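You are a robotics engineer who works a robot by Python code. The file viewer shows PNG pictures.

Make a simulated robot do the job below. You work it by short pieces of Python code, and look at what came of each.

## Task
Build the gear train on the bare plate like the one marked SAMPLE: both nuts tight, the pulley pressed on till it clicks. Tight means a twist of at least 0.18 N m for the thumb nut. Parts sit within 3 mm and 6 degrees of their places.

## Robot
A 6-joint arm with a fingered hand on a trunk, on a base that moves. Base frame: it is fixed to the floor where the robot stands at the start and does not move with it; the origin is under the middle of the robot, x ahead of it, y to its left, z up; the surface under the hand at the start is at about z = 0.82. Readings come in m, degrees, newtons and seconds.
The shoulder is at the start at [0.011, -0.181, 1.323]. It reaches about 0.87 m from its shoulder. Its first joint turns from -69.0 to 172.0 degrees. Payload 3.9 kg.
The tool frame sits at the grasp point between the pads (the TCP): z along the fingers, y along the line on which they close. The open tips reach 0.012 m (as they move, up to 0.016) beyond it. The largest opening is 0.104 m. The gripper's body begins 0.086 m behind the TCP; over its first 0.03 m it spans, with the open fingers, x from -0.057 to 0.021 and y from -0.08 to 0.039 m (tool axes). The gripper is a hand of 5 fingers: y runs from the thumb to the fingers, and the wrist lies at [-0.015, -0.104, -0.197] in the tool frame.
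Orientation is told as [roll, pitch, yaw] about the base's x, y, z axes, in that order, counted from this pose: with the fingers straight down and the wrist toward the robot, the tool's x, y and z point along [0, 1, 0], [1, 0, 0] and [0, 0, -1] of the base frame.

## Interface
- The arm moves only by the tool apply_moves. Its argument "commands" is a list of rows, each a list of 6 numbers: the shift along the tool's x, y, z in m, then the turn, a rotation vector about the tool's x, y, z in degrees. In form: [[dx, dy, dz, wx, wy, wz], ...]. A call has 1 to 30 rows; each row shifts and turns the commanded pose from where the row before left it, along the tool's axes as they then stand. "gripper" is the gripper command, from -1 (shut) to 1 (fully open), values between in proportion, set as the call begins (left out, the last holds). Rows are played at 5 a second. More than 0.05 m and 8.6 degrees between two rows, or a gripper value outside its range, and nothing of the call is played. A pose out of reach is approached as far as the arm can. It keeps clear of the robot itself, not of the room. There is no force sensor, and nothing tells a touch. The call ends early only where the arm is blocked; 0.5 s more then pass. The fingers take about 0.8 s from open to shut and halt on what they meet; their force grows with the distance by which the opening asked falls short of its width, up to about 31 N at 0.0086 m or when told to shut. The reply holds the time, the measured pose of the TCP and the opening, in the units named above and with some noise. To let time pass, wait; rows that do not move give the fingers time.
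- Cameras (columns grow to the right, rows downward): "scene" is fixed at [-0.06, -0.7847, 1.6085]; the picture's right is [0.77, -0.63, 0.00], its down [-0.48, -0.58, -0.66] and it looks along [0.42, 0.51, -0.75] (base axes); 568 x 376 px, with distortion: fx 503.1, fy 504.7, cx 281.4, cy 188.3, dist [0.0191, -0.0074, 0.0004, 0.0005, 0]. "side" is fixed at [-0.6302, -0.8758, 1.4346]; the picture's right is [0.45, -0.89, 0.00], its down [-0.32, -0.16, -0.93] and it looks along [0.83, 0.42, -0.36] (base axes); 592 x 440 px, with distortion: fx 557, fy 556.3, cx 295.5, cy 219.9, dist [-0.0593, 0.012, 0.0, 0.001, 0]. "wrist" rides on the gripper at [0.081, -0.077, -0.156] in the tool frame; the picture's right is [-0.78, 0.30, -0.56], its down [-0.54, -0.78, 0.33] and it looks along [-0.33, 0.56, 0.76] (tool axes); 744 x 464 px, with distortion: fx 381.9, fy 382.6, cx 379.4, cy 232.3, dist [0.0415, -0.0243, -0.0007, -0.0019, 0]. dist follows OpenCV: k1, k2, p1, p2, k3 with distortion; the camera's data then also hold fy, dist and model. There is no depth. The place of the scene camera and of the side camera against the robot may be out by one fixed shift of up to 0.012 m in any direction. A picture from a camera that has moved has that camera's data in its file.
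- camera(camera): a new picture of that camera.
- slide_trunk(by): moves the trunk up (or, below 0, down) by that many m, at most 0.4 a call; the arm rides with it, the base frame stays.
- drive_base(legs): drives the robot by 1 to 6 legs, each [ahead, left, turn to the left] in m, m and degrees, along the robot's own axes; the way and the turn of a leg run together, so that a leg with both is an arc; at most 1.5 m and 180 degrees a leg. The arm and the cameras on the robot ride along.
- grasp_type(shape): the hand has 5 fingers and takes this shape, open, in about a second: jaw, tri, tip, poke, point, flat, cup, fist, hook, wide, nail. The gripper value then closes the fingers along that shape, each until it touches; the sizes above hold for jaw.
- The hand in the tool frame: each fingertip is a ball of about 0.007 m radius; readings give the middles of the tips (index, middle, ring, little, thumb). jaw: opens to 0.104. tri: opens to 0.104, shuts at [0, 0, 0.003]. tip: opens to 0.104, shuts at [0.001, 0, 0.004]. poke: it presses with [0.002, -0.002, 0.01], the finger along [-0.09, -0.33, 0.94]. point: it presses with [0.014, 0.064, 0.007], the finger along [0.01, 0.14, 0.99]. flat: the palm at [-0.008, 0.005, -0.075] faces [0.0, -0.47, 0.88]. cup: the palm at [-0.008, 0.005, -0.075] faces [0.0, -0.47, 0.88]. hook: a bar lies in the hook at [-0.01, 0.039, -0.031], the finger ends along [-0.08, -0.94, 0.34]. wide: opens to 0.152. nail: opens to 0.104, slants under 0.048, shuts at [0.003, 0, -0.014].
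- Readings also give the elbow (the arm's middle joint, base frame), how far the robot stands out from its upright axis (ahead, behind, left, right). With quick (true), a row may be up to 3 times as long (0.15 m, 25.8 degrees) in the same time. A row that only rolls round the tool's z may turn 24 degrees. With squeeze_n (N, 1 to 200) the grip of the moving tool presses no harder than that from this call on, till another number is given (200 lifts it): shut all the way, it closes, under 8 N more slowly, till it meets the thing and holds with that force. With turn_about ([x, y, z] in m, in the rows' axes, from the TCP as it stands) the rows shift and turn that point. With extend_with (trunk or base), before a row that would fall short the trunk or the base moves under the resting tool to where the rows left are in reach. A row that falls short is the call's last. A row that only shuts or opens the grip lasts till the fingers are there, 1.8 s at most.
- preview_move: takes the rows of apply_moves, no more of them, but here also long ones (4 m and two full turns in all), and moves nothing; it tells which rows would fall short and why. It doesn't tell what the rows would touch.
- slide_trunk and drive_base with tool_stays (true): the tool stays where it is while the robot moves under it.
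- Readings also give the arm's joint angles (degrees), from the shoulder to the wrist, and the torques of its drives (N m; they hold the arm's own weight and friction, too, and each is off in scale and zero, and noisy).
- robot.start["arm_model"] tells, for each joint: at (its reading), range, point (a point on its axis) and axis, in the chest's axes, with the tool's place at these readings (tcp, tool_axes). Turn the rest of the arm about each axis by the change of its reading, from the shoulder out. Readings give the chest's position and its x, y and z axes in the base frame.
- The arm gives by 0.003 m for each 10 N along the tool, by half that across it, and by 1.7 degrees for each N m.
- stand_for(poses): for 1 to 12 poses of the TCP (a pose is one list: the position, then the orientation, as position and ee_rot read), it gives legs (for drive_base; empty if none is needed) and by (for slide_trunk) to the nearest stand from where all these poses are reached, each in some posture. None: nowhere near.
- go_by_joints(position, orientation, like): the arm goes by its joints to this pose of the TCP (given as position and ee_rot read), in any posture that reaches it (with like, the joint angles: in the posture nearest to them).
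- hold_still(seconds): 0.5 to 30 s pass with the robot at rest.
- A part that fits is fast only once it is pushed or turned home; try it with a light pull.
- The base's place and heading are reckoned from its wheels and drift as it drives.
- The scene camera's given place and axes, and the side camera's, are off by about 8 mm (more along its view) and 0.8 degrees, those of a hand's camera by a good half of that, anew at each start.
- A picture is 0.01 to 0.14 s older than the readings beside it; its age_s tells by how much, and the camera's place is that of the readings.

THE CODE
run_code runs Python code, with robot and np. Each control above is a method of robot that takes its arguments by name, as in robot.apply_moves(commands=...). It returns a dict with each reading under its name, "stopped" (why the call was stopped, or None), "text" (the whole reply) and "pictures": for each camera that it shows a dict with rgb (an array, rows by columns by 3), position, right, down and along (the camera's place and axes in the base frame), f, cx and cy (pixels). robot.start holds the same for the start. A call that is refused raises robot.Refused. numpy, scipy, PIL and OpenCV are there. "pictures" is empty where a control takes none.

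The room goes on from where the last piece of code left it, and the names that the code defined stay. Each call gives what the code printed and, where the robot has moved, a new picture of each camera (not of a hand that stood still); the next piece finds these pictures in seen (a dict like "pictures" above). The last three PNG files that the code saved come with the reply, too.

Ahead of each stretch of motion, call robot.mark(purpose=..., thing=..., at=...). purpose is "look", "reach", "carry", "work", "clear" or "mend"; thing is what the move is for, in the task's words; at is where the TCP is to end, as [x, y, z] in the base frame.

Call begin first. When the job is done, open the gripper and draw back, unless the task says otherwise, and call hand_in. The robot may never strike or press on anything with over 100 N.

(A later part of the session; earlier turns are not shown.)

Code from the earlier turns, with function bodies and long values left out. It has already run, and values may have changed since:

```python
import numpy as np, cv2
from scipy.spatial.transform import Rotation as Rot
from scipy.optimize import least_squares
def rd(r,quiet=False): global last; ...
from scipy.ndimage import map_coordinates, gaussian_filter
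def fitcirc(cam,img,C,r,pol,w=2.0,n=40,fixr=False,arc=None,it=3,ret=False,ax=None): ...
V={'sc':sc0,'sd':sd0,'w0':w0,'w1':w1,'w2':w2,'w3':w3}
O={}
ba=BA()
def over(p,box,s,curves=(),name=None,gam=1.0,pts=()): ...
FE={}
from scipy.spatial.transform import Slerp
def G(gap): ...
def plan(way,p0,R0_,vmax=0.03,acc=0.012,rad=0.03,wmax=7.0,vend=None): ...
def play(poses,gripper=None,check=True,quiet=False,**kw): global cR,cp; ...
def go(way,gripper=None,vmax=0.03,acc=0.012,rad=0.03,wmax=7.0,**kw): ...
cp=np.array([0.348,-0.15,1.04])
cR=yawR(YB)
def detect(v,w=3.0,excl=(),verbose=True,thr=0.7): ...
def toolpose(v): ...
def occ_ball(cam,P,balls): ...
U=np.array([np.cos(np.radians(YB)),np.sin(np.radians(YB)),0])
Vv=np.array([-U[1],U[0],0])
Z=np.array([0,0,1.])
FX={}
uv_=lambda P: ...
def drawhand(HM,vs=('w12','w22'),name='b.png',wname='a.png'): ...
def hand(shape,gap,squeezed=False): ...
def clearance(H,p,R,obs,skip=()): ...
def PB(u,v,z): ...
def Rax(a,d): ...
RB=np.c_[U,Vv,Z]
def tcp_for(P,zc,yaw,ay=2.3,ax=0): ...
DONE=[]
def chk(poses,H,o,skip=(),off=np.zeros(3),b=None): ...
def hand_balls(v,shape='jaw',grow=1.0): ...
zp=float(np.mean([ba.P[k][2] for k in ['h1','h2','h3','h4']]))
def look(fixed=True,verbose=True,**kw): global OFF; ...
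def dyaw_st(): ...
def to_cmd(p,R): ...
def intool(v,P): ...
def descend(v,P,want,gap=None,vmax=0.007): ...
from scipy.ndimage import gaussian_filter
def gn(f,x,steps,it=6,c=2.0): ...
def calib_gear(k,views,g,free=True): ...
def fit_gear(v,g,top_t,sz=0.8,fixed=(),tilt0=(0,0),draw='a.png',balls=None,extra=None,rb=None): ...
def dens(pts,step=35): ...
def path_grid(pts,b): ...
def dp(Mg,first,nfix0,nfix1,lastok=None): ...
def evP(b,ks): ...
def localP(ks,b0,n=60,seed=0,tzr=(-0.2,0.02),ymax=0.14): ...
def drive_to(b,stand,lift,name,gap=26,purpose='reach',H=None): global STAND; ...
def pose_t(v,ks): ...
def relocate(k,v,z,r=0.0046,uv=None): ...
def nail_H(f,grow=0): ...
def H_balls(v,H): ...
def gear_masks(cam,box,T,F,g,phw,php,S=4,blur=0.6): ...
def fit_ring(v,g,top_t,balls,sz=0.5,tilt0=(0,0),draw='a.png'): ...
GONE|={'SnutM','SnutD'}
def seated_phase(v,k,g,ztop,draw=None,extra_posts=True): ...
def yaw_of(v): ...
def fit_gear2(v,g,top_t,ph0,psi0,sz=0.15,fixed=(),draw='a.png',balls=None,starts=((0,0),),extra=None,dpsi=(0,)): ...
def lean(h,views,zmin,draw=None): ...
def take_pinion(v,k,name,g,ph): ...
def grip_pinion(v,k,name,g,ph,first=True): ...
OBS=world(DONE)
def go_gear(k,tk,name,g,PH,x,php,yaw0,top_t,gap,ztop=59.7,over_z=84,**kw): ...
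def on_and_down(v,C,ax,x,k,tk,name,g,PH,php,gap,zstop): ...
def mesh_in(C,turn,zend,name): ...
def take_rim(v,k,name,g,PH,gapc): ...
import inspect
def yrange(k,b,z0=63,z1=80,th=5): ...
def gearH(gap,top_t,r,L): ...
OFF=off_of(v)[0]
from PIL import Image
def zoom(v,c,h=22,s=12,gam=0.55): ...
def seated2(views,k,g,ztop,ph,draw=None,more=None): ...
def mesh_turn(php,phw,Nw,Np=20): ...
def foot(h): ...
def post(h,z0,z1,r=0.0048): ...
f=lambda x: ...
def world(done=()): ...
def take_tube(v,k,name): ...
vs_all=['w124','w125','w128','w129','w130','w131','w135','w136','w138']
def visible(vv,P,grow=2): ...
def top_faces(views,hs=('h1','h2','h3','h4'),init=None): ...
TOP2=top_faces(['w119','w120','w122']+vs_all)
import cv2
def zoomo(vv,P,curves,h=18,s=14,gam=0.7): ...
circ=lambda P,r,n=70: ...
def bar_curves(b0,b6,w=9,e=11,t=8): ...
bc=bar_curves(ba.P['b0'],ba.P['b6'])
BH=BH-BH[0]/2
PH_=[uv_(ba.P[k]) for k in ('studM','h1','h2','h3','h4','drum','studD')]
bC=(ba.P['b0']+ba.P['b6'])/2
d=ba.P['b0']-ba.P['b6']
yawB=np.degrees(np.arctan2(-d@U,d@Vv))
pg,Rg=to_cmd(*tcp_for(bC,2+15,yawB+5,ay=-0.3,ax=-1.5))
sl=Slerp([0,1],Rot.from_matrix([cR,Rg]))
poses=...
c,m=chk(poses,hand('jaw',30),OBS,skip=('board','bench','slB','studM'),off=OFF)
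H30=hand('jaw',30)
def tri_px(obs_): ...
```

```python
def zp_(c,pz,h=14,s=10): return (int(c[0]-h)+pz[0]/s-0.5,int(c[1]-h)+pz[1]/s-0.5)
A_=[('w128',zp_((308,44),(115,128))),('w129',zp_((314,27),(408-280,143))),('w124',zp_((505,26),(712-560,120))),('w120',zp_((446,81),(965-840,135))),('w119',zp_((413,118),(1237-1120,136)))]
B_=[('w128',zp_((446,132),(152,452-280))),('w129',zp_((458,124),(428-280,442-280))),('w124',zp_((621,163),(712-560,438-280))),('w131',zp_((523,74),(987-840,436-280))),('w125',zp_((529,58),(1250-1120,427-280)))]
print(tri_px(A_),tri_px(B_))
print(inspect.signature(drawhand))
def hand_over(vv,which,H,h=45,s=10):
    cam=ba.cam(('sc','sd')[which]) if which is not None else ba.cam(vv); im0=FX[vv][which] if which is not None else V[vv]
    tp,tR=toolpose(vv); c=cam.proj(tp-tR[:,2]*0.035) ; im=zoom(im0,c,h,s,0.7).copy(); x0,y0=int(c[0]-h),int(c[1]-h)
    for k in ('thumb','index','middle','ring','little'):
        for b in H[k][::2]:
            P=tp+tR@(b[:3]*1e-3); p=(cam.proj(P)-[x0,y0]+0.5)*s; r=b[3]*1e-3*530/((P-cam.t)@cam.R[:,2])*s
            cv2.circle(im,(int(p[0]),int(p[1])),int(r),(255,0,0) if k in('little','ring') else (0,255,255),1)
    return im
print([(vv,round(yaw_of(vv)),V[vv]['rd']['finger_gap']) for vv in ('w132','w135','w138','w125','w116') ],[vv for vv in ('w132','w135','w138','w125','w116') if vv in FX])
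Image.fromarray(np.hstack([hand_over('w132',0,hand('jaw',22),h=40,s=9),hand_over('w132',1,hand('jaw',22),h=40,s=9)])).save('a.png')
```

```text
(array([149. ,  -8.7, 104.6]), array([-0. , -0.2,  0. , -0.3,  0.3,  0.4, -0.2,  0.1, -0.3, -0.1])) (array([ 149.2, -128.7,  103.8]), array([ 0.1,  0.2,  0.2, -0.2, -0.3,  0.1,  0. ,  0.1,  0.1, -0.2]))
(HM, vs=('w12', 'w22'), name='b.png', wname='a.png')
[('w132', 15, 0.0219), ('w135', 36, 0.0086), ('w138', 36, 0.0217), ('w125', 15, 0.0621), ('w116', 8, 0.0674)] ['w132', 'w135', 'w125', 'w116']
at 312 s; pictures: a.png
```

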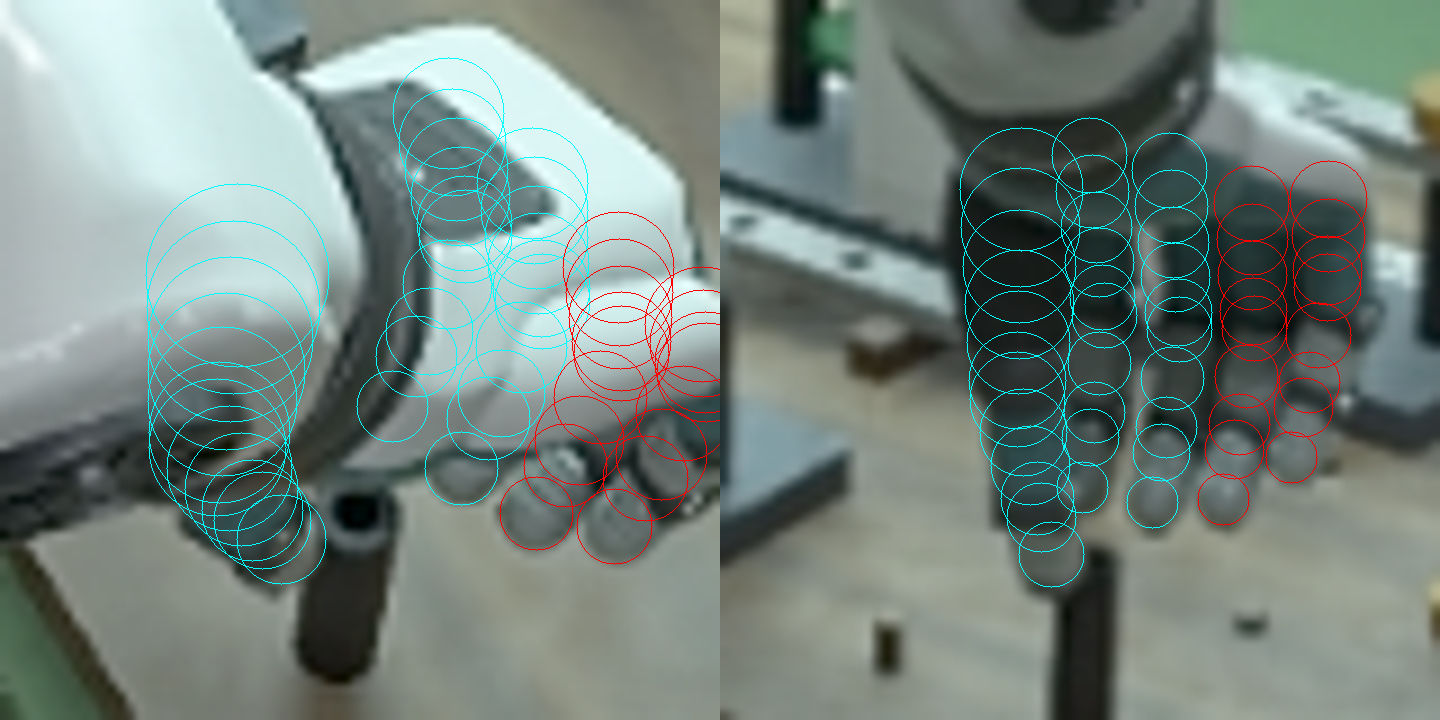

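```python
SCR=('box',PB(150.8,-68.7,45),OBS['screen'][2],np.array([0.002,0.060,0.0595]))
_w2=world
def world(done=()):
    o=_w2(done); o['screen']=SCR
    return o
OBS=world(DONE)
XG=-18.5
pg,Rg=to_cmd(*tcp_for(bC,2+15,yawB+5.5,ay=-0.3+XG*np.tan(np.radians(5.5)),ax=XG))
print(uv_(pg+OFF))
for gp in (30,15): print(clearance(hand('jaw',gp,gp<20),pg+OFF-0.015*Z,Rg,OBS,('bridge',))[:4])
sl=Slerp([0,1],Rot.from_matrix([cR,Rg]))
poses=plan([(cp+0.04*Z,cR),(to_cmd(PB(45,115,88),Rg)[0],sl(0.4).as_matrix()),(pg+0.04*Z+0.006*Vv,Rg),(pg+0.003*Vv,Rg)],cp,cR,vmax=0.03,acc=0.007,rad=0.03)
c,m=chk(poses,hand('jaw',28),OBS,skip=('board','bench','slB','studM'),off=OFF)
if c>2 and m>5:
    robot.mark(purpose='reach',thing='bridge',at=[float(a) for a in pg]); play(poses,gripper=G(0.028))
    v=look(); print(intool(v,bC),yaw_of(v),[k for k,vv in O if vv==v])
```

```text
[112.7  46.4  20.5]
[(-0.7467165538797542, 'middle', 'splate'), (-0.21951811392490178, 'ring', 'splate'), (0.8844467017909705, 'index', 'splate'), (3.8710352912976336, 'palm', 'screen')]
[(3.8710352912976336, 'palm', 'screen'), (4.55359409210768, 'little', 'screen'), (5.143791384447322, 'middle', 'splate'), (5.262225011258101, 'ring', 'splate')]
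rows 13 clear (6.0, 'little', 'sample') at 12 ik min 19 at 0
t 314.9 p [0.4887, -0.2901, 0.8713] e [0.2, 0.1, -7.2] err mm [-2.9 -0.9 -1. ] gap 0.028 q [22.5, 13.4, 0.0, 80.6, 16.7, -66.2, -6.3] tq [12.8, 4.36, 0.06, 7.76, -0.74, 0.66, 0.0]
w139 dpose [-0.74 -0.64  0.02] [-0.065  0.023 -0.012] b0:0.05 b1:0.08 b2:0.04 b3:0.07 b5:0.02 b6:0.04 nutA:0.02
w139 tool [ 0.4955 -0.2873  0.8721] [ 0.2488  0.0592 -6.8036] read [0.4887, -0.2901, 0.8713] [0.2, 0.1, -7.2]
off [ 4.   1.9 -0.2] features 7
[-20.3  -2.3  13.7] 5.946353281101798 ['b0', 'b1', 'b2', 'b3', 'b5', 'b6', 'nutA']
at 315 s; pictures: scene, wrist, side
```

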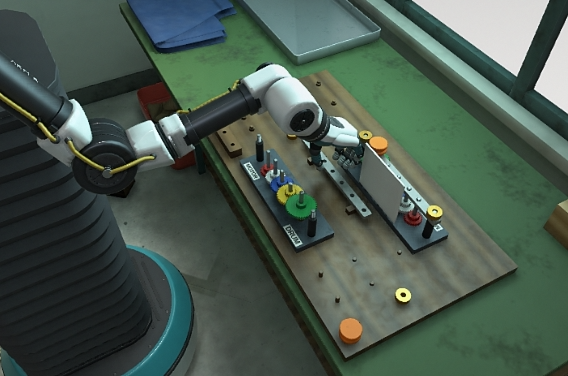

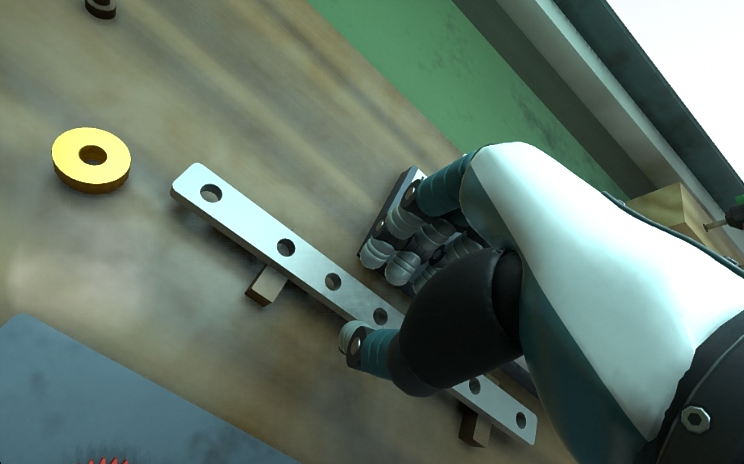

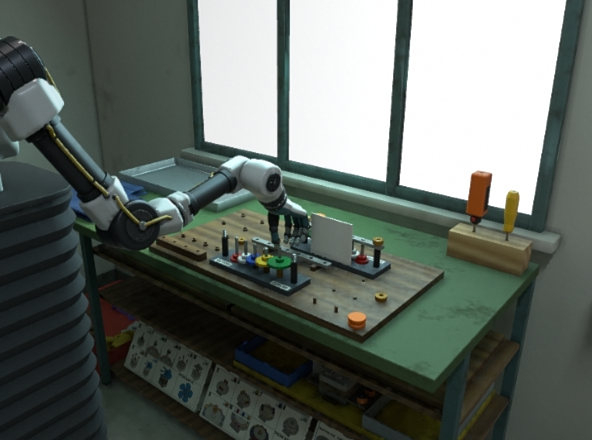

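```python
print(OBS['splate'],uv_(OBS['splate'][1]))
Image.fromarray(np.hstack([zoom(FX[v][0],(355,145),40,9,0.7),zoom(FX[v][1],(305,222),40,9,0.7)])).save('a.png')
d=(intool(v,bC)-np.array([-19.0,-2.2,-0.3]))*1e-3; pn=cp+cR@d
print(clearance(hand('jaw',24),pn+OFF,Rax(Z,dyaw_st())@cR,OBS,('bridge',))[:5])
over(V[v],(330,150,500,330),6,[],'b.png',gam=0.6)
```

```text
('box', array([ 0.5399, -0.3935,  0.8453]), array([[ 0.9753,  0.2207,  0.    ],
       [-0.2207,  0.9753,  0.    ],
       [ 0.    ,  0.    ,  1.    ]]), array([0.04 , 0.127, 0.007])) [180.  -45.   -6.9]
[(1.278535552544361, 'ring', 'splate'), (1.5371511332084413, 'middle', 'splate'), (2.7665079385585196, 'index', 'splate'), (4.187748908664694, 'palm', 'screen'), (5.273534047803096, 'little', 'screen')]
at 315 s; pictures: a.png, b.png
```

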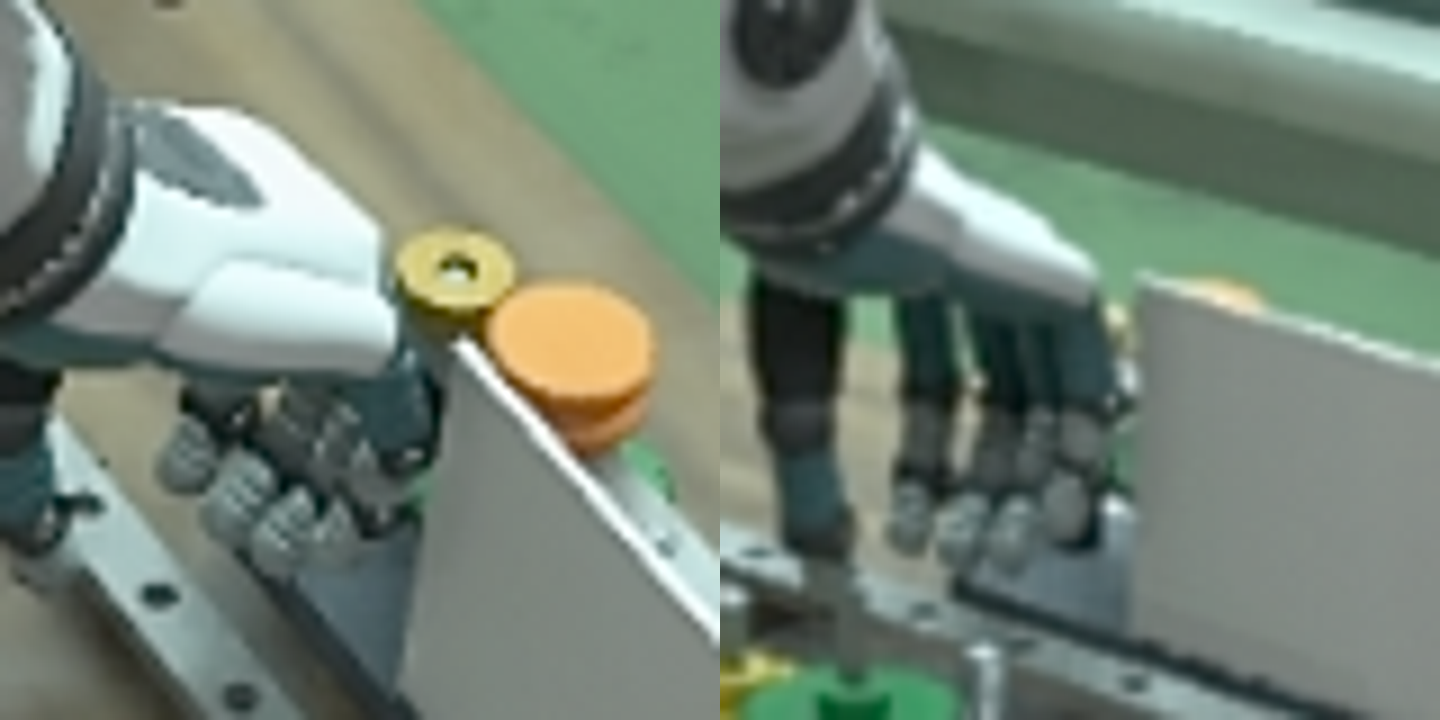

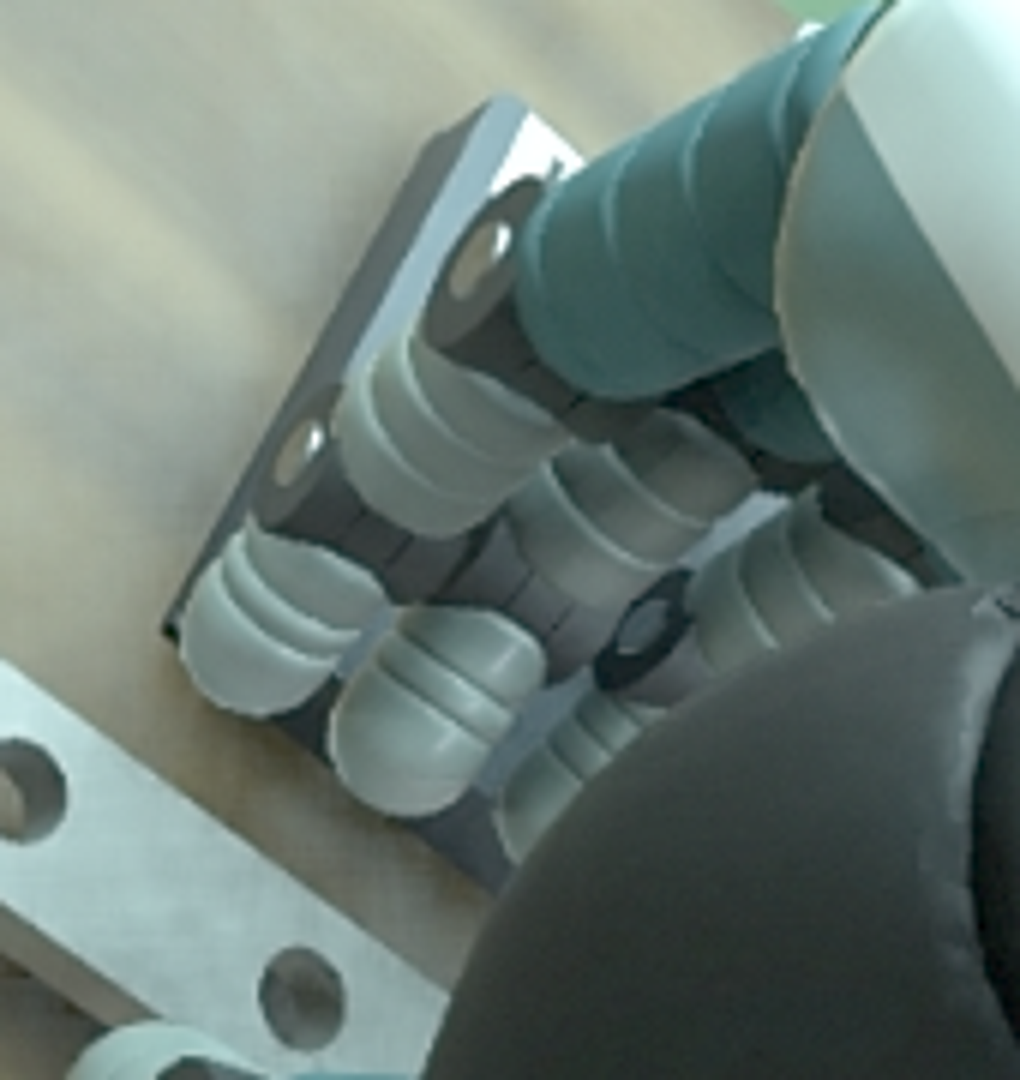

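```python
def fit_bridge(v,x0=None,draw='a.png',verbose=True):
    """x: centre (u,v,z of top face), yaw, pitch (+v end up), roll (+u side up), degrees"""
    cam=ba.cam(v); balls=hand_balls(v,grow=0.5)
    def model(x):
        R=RB@Rot.from_euler('ZXY',[x[3],x[4],-x[5]],degrees=True).as_matrix(); Cc=PB(*x[:3]); return Cc,R,[Cc+R[:,1]*s*1e-3 for s in BH]
    x=np.array(x0,float); pts={}
    for w in (4,2):
        Cc,R,Hs=model(x); pts={}
        for i,P in enumerate(Hs):
            p=cam.proj(P)
            if not(10<p[0]<734 and 10<p[1]<454) or occ_ball(cam,np.array(circ(P,4.5,8)),balls).sum()>2: continue
            o=fitcirc(cam,V[v],P,0.0045,1,w=w,n=32)
            if o and o[2]<0.45 and abs(o[1]-0.0045)<0.0005: pts[i]=o[0]
        f=lambda x:np.r_[np.concatenate([cam.proj(model(x)[2][i])-p for i,p in pts.items()])/0.12,(x[5]-x0[5])/1,(x[2]-x0[2])/5,(x[4]-x0[4])/10]
        r=least_squares(f,x); x=r.x
    sd=np.sqrt(np.diag(np.linalg.inv(r.jac.T@r.jac))); Cc,R,Hs=model(x); tp,tR=toolpose(v)
    if verbose: print('holes',list(pts),'x',np.round(x,2),'sd',np.round(sd,2),'res',np.round(np.abs(r.fun[:-3]).max()*0.12,2),'centre in tool',np.round(tR.T@(Cc-tp)*1e3,1),'dir in tool',np.round(np.degrees(tR.T@R[:,1]),1)[1:])
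    if draw:
        im=Image.fromarray((np.clip(V[v]['rgb']/255.,0,1)**0.7*255).astype('uint8')).resize((1488,928),Image.BICUBIC); im=np.array(im)
        for dz,col in ((0,(255,0,0)),(-8,(0,0,255))):
            for s in np.arange(-123,124,1.5):
                for w in (-9,9): p=(cam.proj(Cc+R@np.array([w,s,dz])*1e-3)+0.5)*2; cv2.circle(im,(int(p[0]),int(p[1])),0,col,-1)
        for P in Hs: p=(cam.proj(P)+0.5)*2; cv2.circle(im,(int(p[0]),int(p[1])),2,(255,255,0),-1)
        Image.fromarray(im).save(draw)
    return x,Cc,R,Hs
robot.mark(purpose='reach',thing='bridge',at=[float(a) for a in cp-0.014*Z])
descend(v,bC,(-19.5,-2.3,0.0),gap=24,vmax=0.005)
v=look(fixed=False,verbose=False); xb,Cc,Rb_,Hs=fit_bridge(v,np.r_[uv_(bC),yawB,0,0])
```

```text
t 316.2 p [0.4904, -0.2903, 0.8587] e [0.2, 0.1, -7.2] err mm [-1.1 -0.3  0.1] gap 0.0248 q [22.2, 13.2, 0.0, 78.5, 16.8, -63.9, -7.0] tq [12.62, 3.68, -0.2, 7.2, -0.72, 0.79, -0.07]
w140 tool [ 0.494  -0.2881  0.8582] [ 0.0353  0.0779 -6.6855] read [0.4904, -0.2903, 0.8587] [0.2, 0.1, -7.2]
off [ 2.5  1.9 -0.4] features 5
holes [0, 1, 2, 6] x [113.5   28.27   5.38   0.21  -0.24  -0.  ] sd [0.07 0.03 0.11 0.04 0.06 1.  ] res 0.01 centre in tool [-19.5  -0.5   0.4] dir in tool [5.8 0.3]
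at 316 s; pictures: scene, wrist, side, a.png
```

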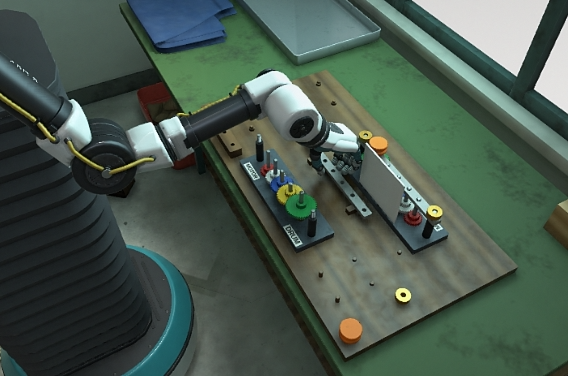

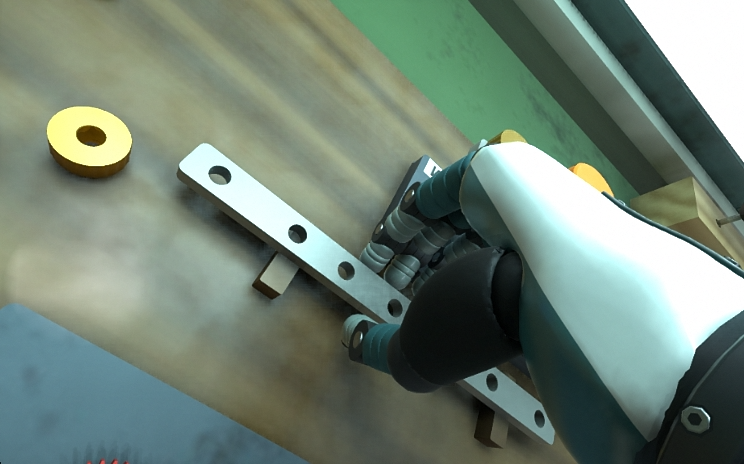

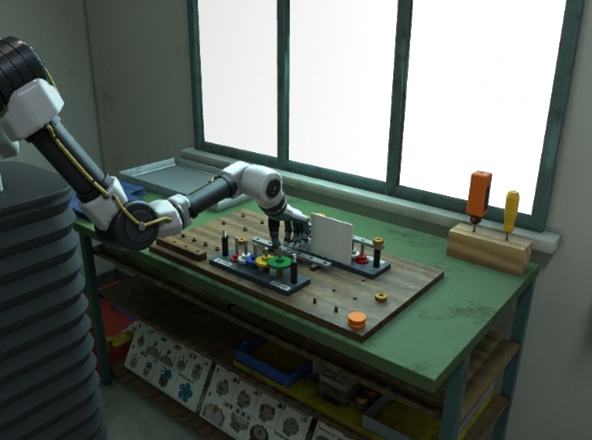

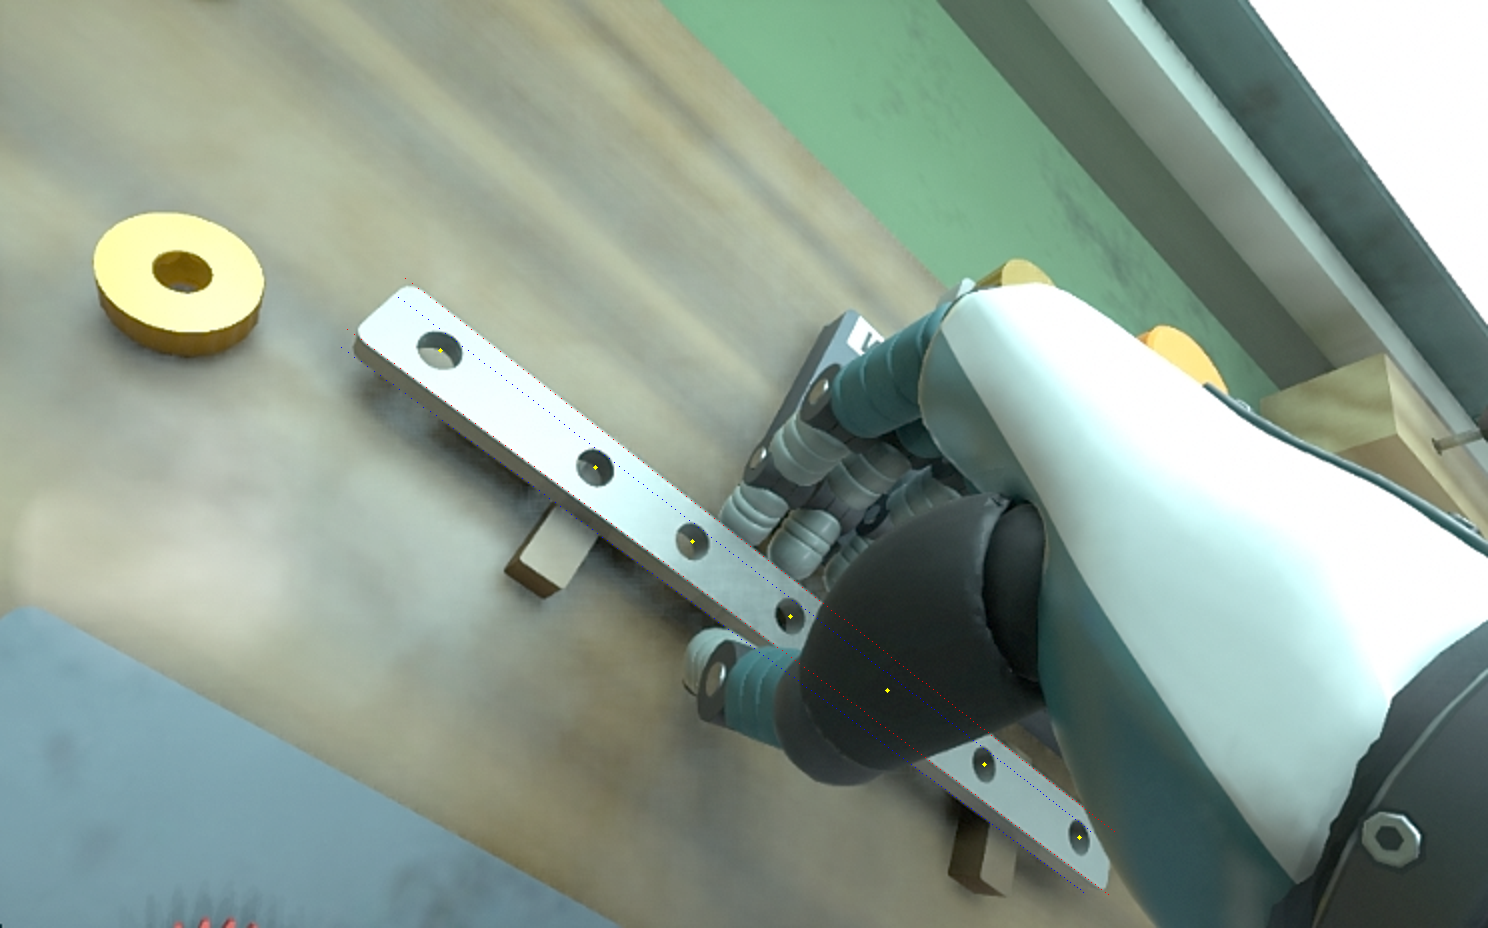

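```python
p2=cp+cR@np.array([0,1.2,0.3])*1e-3
play([(p2,cR)]*4,gripper=G(0.009),squeeze_n=14); print(last['fingertips'])
GONE.update(['b%d'%i for i in range(7)])
v=look(fixed=False,verbose=False); xb,Cc,Rb_,Hs=fit_bridge(v,xb)
```

```text
t 317.5 p [0.4915, -0.2911, 0.8585] e [0.2, 0.1, -7.2] err mm [-1.2 -0.9  0.2] gap 0.0156 q [22.6, 13.1, 0.0, 78.0, 16.7, -63.7, -7.1] tq [12.62, 4.45, 0.36, 7.79, -0.59, 0.73, -0.03]
[[0.0055, 0.015, 0.0047], [-0.0111, 0.013, 0.0023], [-0.0275, 0.0107, 0.0008], [-0.0438, 0.0123, -0.0123], [0.0008, -0.0138, 0.0021]]
w141 tool [ 0.4953 -0.2893  0.8608] [ 0.3002  0.3099 -6.8405] read [0.4915, -0.2911, 0.8585] [0.2, 0.1, -7.2]
off [2.6 0.9 2.5] features 1
holes [0, 1, 2, 6] x [115.96  26.95   5.39  -0.57   0.86  -0.  ] sd [0.07 0.03 0.11 0.04 0.06 1.  ] res 2.11 centre in tool [-20.    0.4   2.9] dir in tool [ 6.5 -0.6]
at 317 s; pictures: scene, wrist, side, a.png
```

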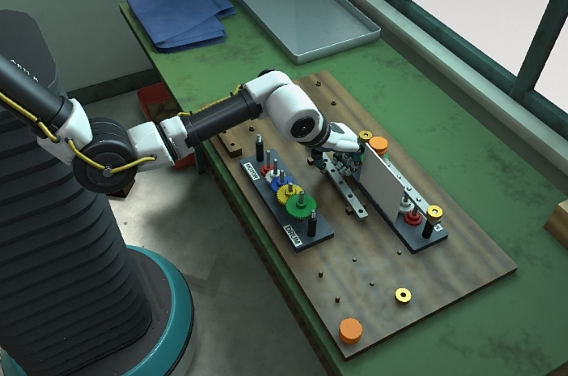

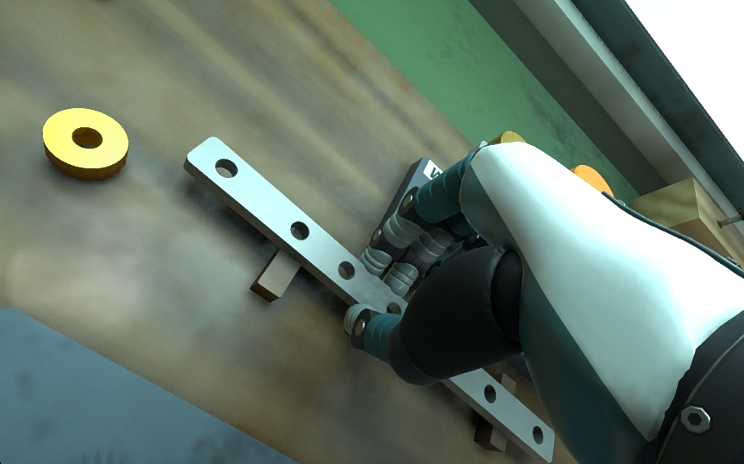

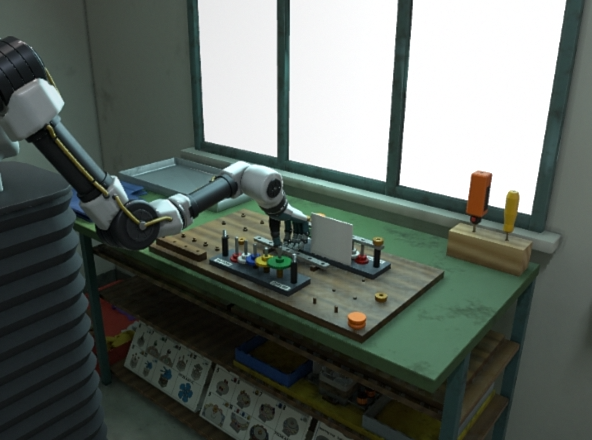

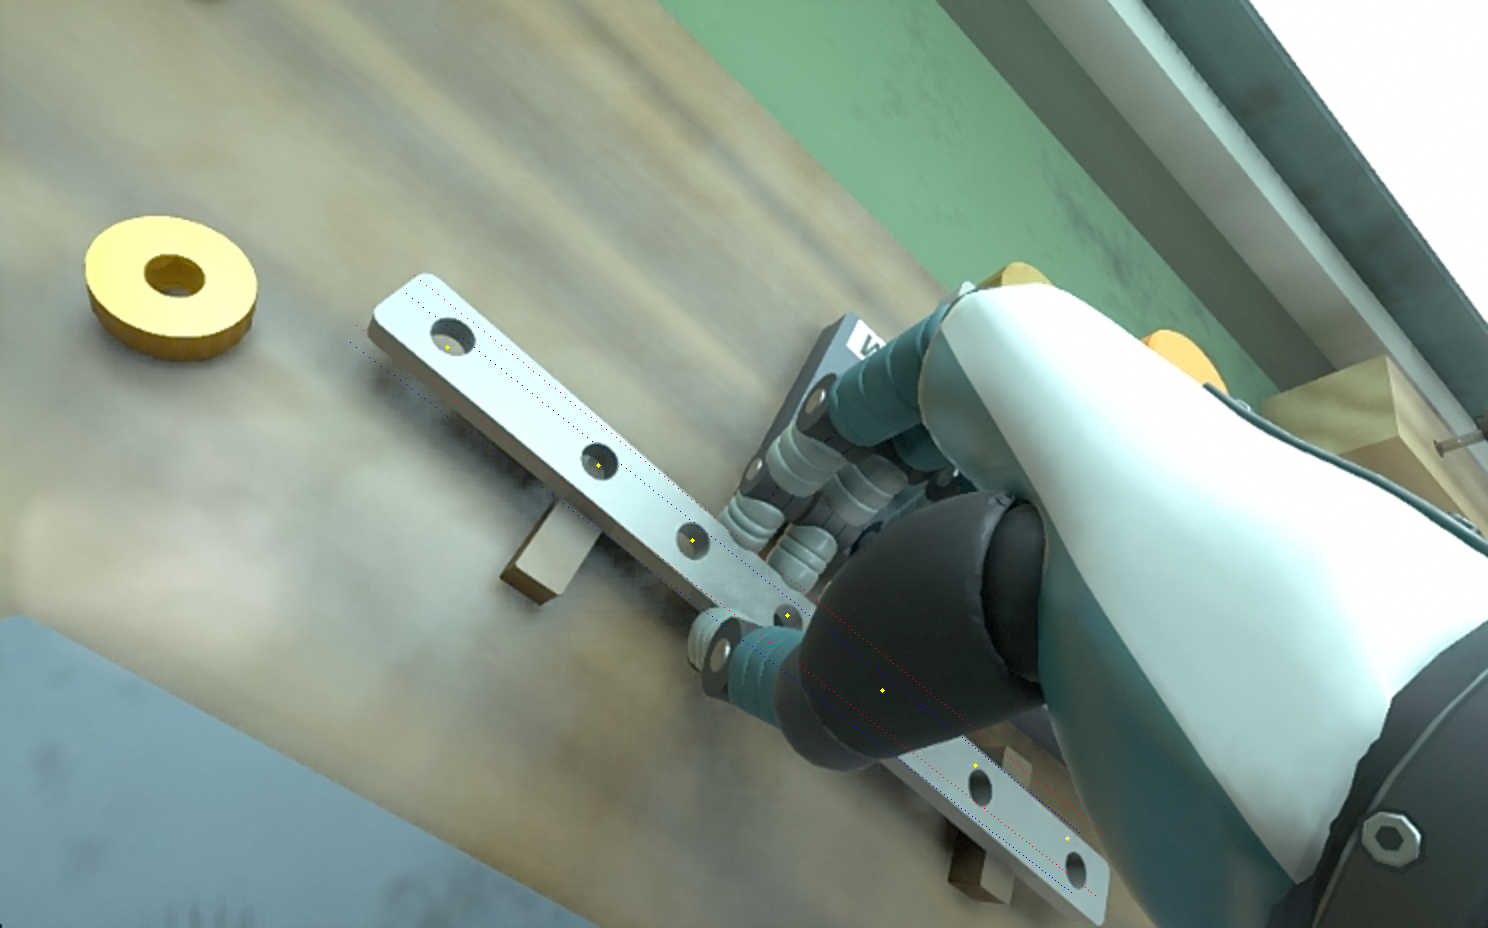

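```python
def coarse_bridge(v,x0,ry=8,rp=8,rt=3):
    cam=ba.cam(v); g=gaussian_filter(V[v]['rgb'].astype(float).mean(2),1.0); tp,tR=toolpose(v); best=(-1e9,None)
    ang=np.linspace(0,6.28,8,endpoint=False); piv=uv_(tp)
    R0=RB@Rot.from_euler('ZXY',[x0[3],x0[4],-x0[5]],degrees=True).as_matrix(); s0=(tp-PB(*x0[:3]))@R0[:,1]; Pg=PB(*x0[:3])+R0[:,1]*s0
    for dy in np.arange(-ry,ry+.1,0.5):
        for dp_ in np.arange(-rp,rp+.1,1.0):
            R=RB@Rot.from_euler('ZXY',[x0[3]+dy,x0[4]+dp_,-x0[5]],degrees=True).as_matrix()
            for du in np.arange(-rt,rt+.1,1.5):
                Cc=Pg+du*1e-3*U-R[:,1]*s0; Hs=np.array([Cc+R[:,1]*BH[i]*1e-3 for i in (0,1,2,5,6)])
                ring=np.cos(ang)[:,None]*R[:,0]+np.sin(ang)[:,None]*R[:,1]
                pi=cam.proj((Hs[:,None]+ring*0.0028).reshape(-1,3)); po=cam.proj((Hs[:,None]+ring*0.0062).reshape(-1,3))
                sc=(map_coordinates(g,po[:,::-1].T,order=1,mode='nearest')-map_coordinates(g,pi[:,::-1].T,order=1,mode='nearest')).mean()
                if sc>best[0]: best=(sc,np.r_[(RB.T@(Cc-PB(0,0,0)))*1e3,x0[3]+dy,x0[4]+dp_,x0[5]])
    print('coarse',round(best[0]),np.round(best[1],1)); return best[1]
print(O.get(('nutA',v)),ba.cam(v).proj(ba.P['nutA']))
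xb=coarse_bridge(v,np.r_[116,27,7,0,0,0]); xb,Cc,Rb_,Hs=fit_bridge(v,xb)
```

```text
[ 87.0026 137.3766] [ 87.0028 137.3736]
coarse 131 [113.3  27.    7.   -3.5   0.    0. ]
holes [0, 1, 2, 6] x [112.41  27.59   8.58  -3.51   0.    -0.  ] sd [0.07 0.03 0.11 0.04 0.06 1.  ] res 0.05 centre in tool [-19.   -3.   -0.2] dir in tool [9.4 0.2]
at 317 s; pictures: a.png
```

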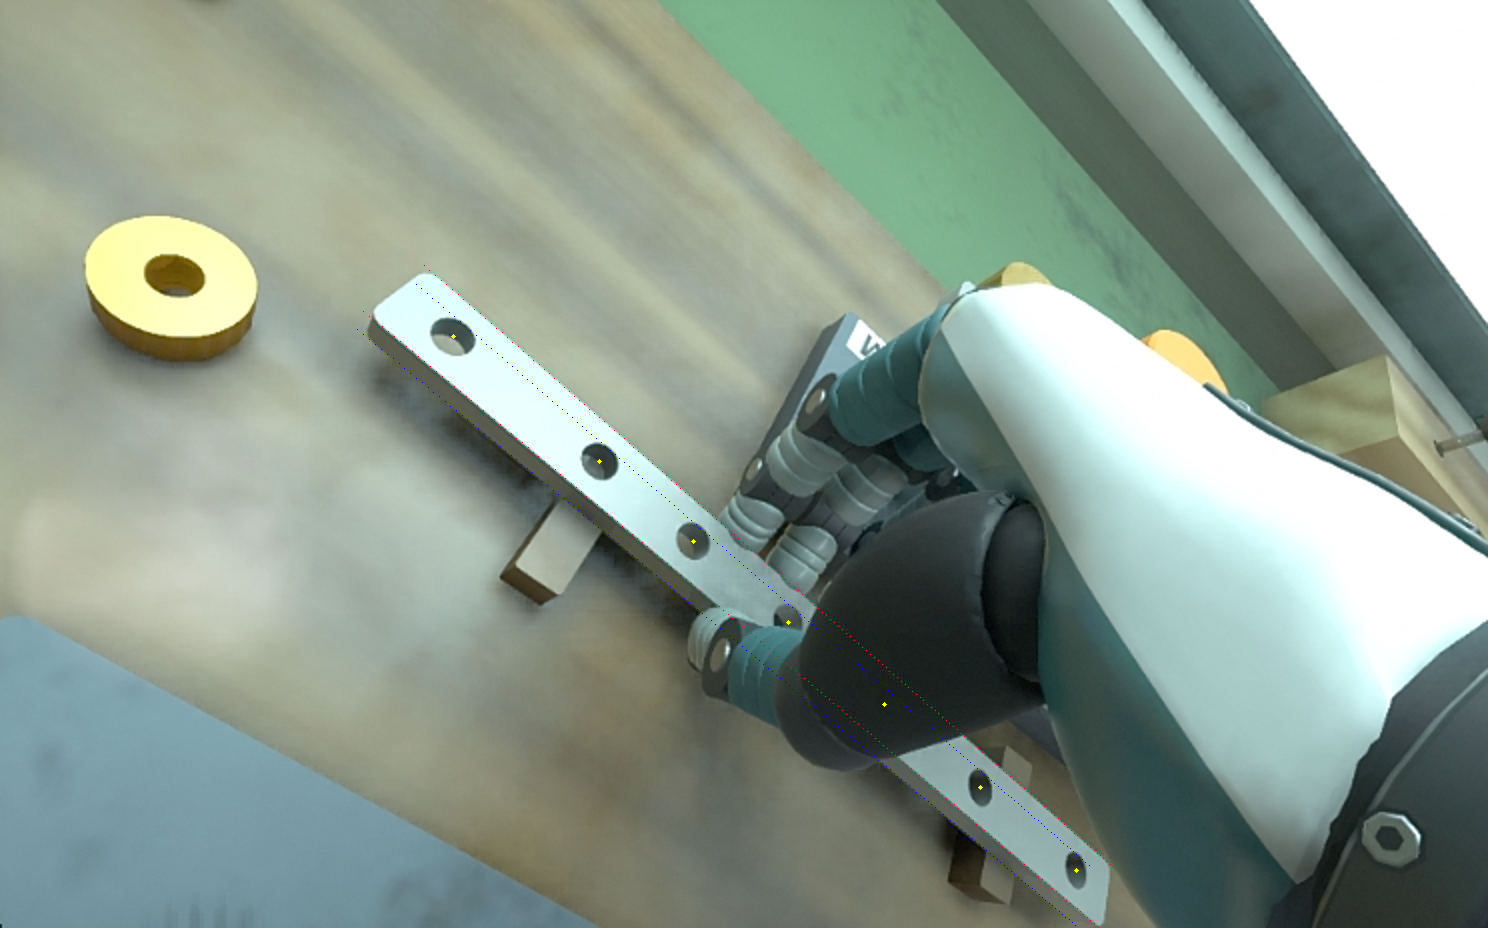

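```python
def bridge_guess(v,rel):
    tp,tR=toolpose(v); Cc=tp+tR@rel[0]; R=RB.T@tR@rel[1]; e=Rot.from_matrix(R).as_euler('ZXY',degrees=True)
    return np.r_[(RB.T@(Cc-PB(0,0,0)))*1e3,e[0],e[1],-e[2]]
def bridge_rel(v,Cc,R): tp,tR=toolpose(v); return tR.T@(Cc-tp),tR.T@R
rel=bridge_rel(v,Cc,Rb_)
robot.mark(purpose='carry',thing='bridge',at=[float(a) for a in PB(0,47,57)])
go([(cp+0.006*Z,cR),(cp+0.018*Z-0.003*U,cR)],vmax=0.005,acc=0.003,rad=0.004); print(last['fingertips'])
v=look(verbose=False); xb=coarse_bridge(v,bridge_guess(v,rel)); xb,Cc,Rb_,Hs=fit_bridge(v,xb)
```

```text
t 318.8 p [0.488, -0.2887, 0.8753] e [0.2, 0.0, -7.2] err mm [-1.7  0.8 -1. ] gap 0.0146 q [22.1, 13.6, 0.0, 82.0, 16.7, -67.1, -6.0] tq [13.55, 5.07, 0.59, 7.56, -0.71, 0.69, -0.06]
[[0.0055, 0.015, 0.0047], [-0.011, 0.0128, 0.0036], [-0.0274, 0.0106, -0.0005], [-0.0438, 0.0123, -0.0123], [0.0008, -0.0138, 0.0021]]
w142 tool [ 0.4931 -0.2865  0.877 ] [ 0.276   0.0537 -6.8792] read [0.488, -0.2887, 0.8753] [0.2, 0.0, -7.2]
off [3.4 3.  0.7] features 1
coarse 132 [110.   29.8  24.7  -2.6   0.    0.3]
holes [0, 1, 2, 6] x [109.89  29.75  24.55  -2.46   0.14   0.26] sd [0.07 0.03 0.11 0.04 0.06 1.  ] res 0.03 centre in tool [-19.1  -2.8  -0. ] dir in tool [8.3 0.1]
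at 319 s; pictures: scene, wrist, side, a.png
```

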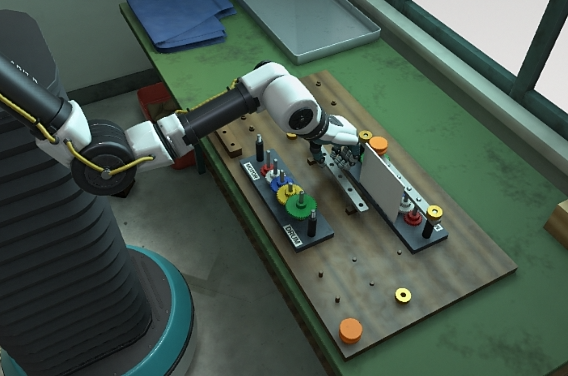

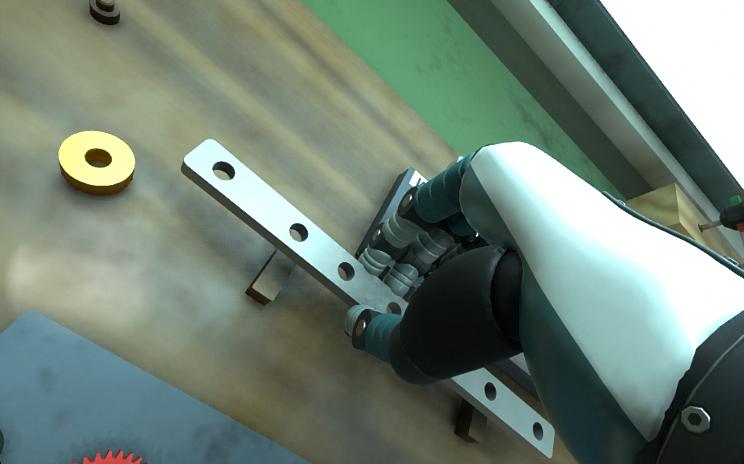

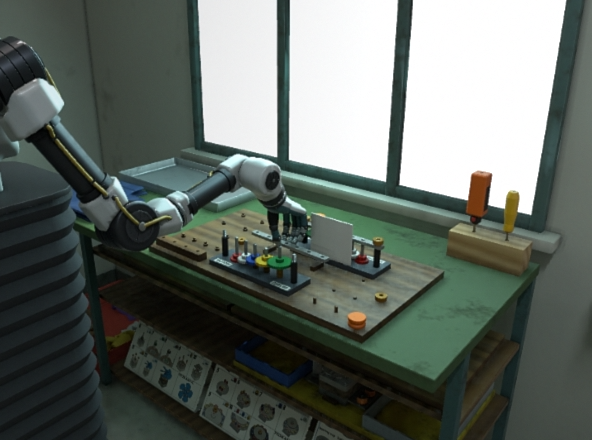

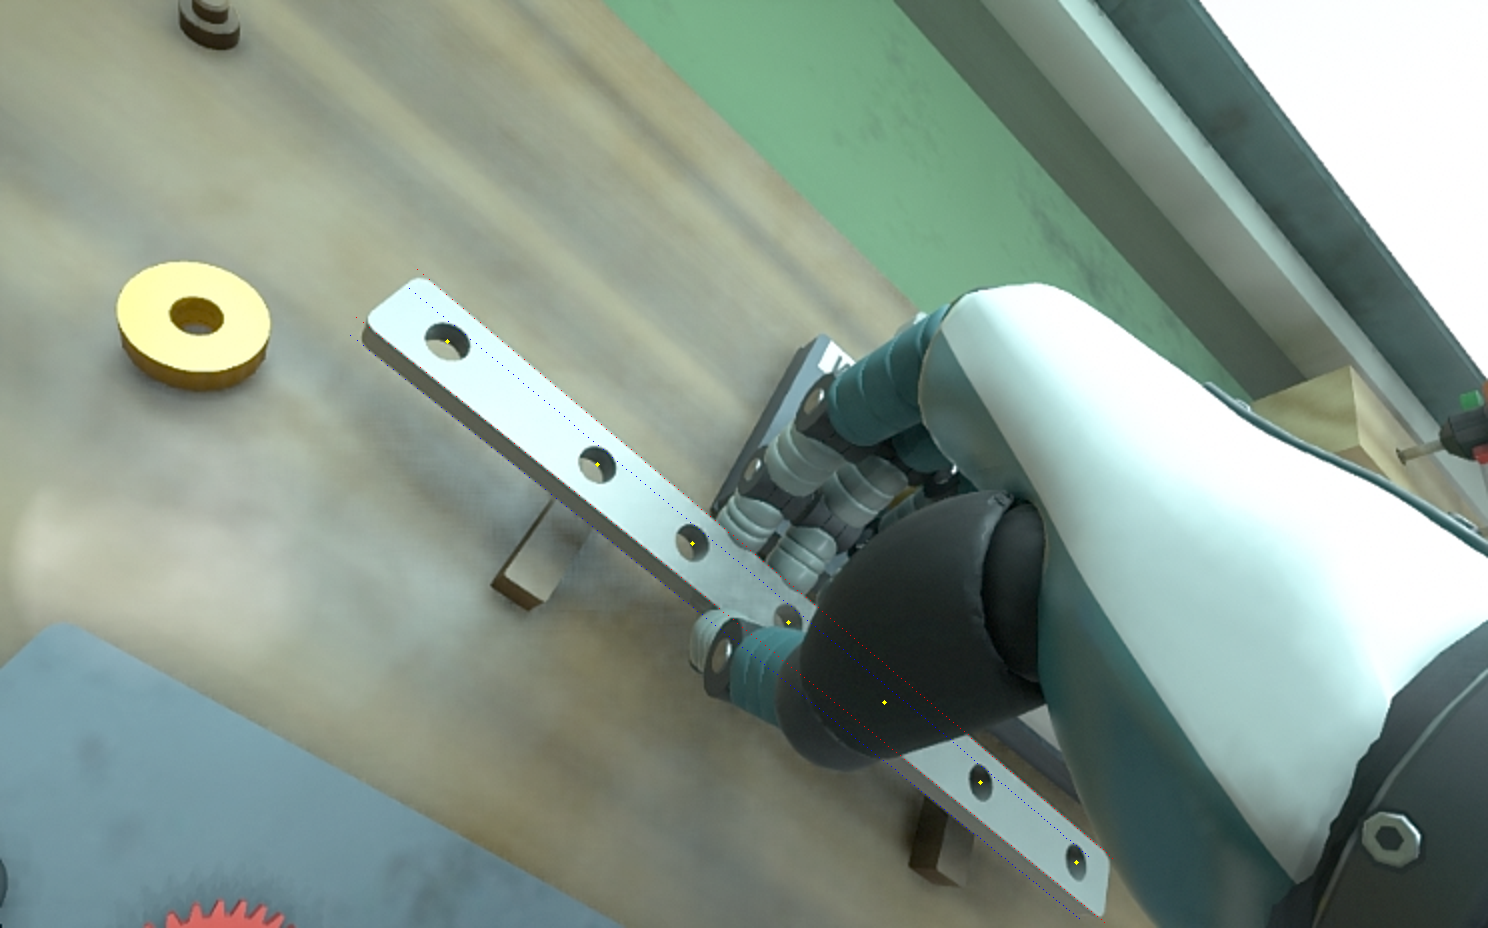

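```python
rel=bridge_rel(v,Cc,Rb_)
cand={'Q1':(29.4,198.6,-5.5),'Q2':(29.1,242.5,-5.5),'Q3':(98.2,234.9,-5.5),'Q4':(28,286.5,-5.5),'Q5':(168.1,235.6,-5.5)}
ims=[]
for k,p in cand.items():
    row=[]
    for vv in ('w115','w135','w136','w138'):
        P=PB(*p); row.append(zoomo(vv,P,[(circ(P,3.6,24),(255,0,0))],h=14,s=10))
    ims.append(np.hstack(row))
Image.fromarray(np.vstack(ims)).save('a.png'); print(FE['pg3'],FE['SnutD'],FE['SnutM'],FE['nutA']); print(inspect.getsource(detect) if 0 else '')
```

```text
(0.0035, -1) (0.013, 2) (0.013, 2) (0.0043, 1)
at 319 s; pictures: a.png
```

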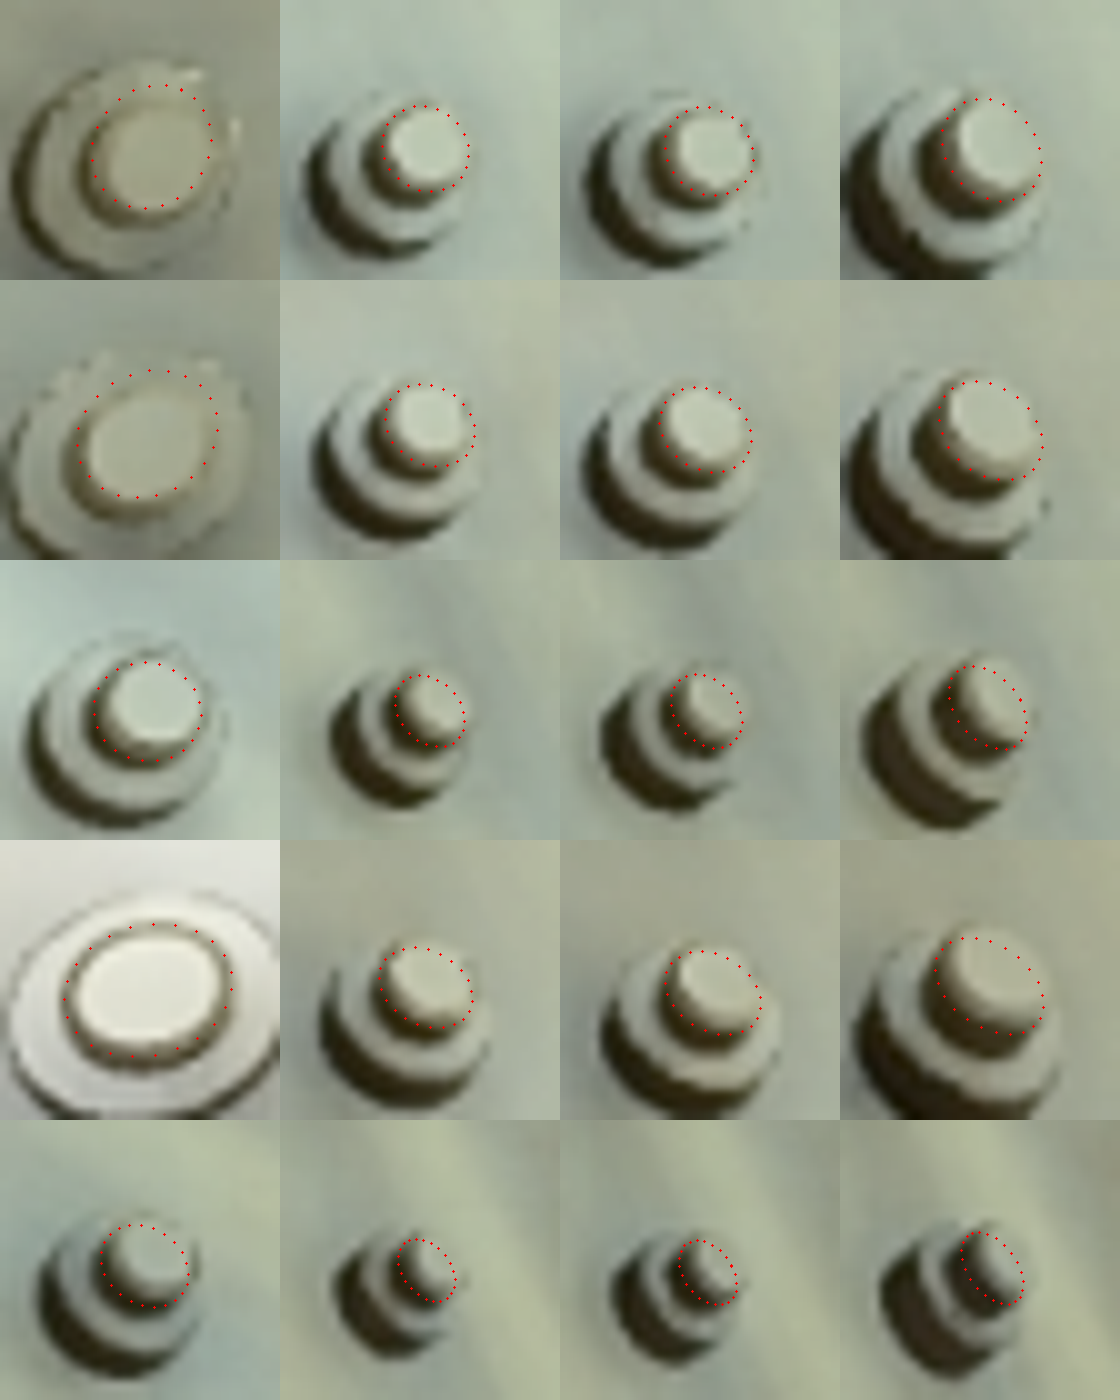

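```python
def rect(vv,P,hu,hv,res=0.25):
    a=np.arange(-hu,hu+1e-6,res); b=np.arange(-hv,hv+1e-6,res); G_=P+(a[:,None,None]*U+b[None,:,None]*Vv)*1e-3
    p=ba.cam(vv).proj(G_.reshape(-1,3)); g=V[vv]['rgb'].astype(np.float32).mean(2)
    return map_coordinates(g,p[:,::-1].T,order=3,mode='nearest').reshape(len(a),len(b)).astype(np.float32)
cam=ba.cam('w135'); print(uv_(cam.onz(np.array([265.,387]),zp)))
cam=ba.cam('w129'); print(uv_(cam.onz(np.array([266.,376]),zp)))
im=np.vstack([rect('w135',PB(-33,112,0),16,40),rect('w112',PB(-33,112,0),16,40),rect('w129',PB(-33,-55,0),16,40),rect('w125',PB(-33,-55,0),16,40)])
Image.fromarray(np.clip(im,0,255).astype('uint8')).resize((im.shape[1]*2,im.shape[0]*2)).save('a.png')
```

```text
[-31.5 113.    0. ]
[-32.3 -66.    0. ]
at 319 s; pictures: a.png
```

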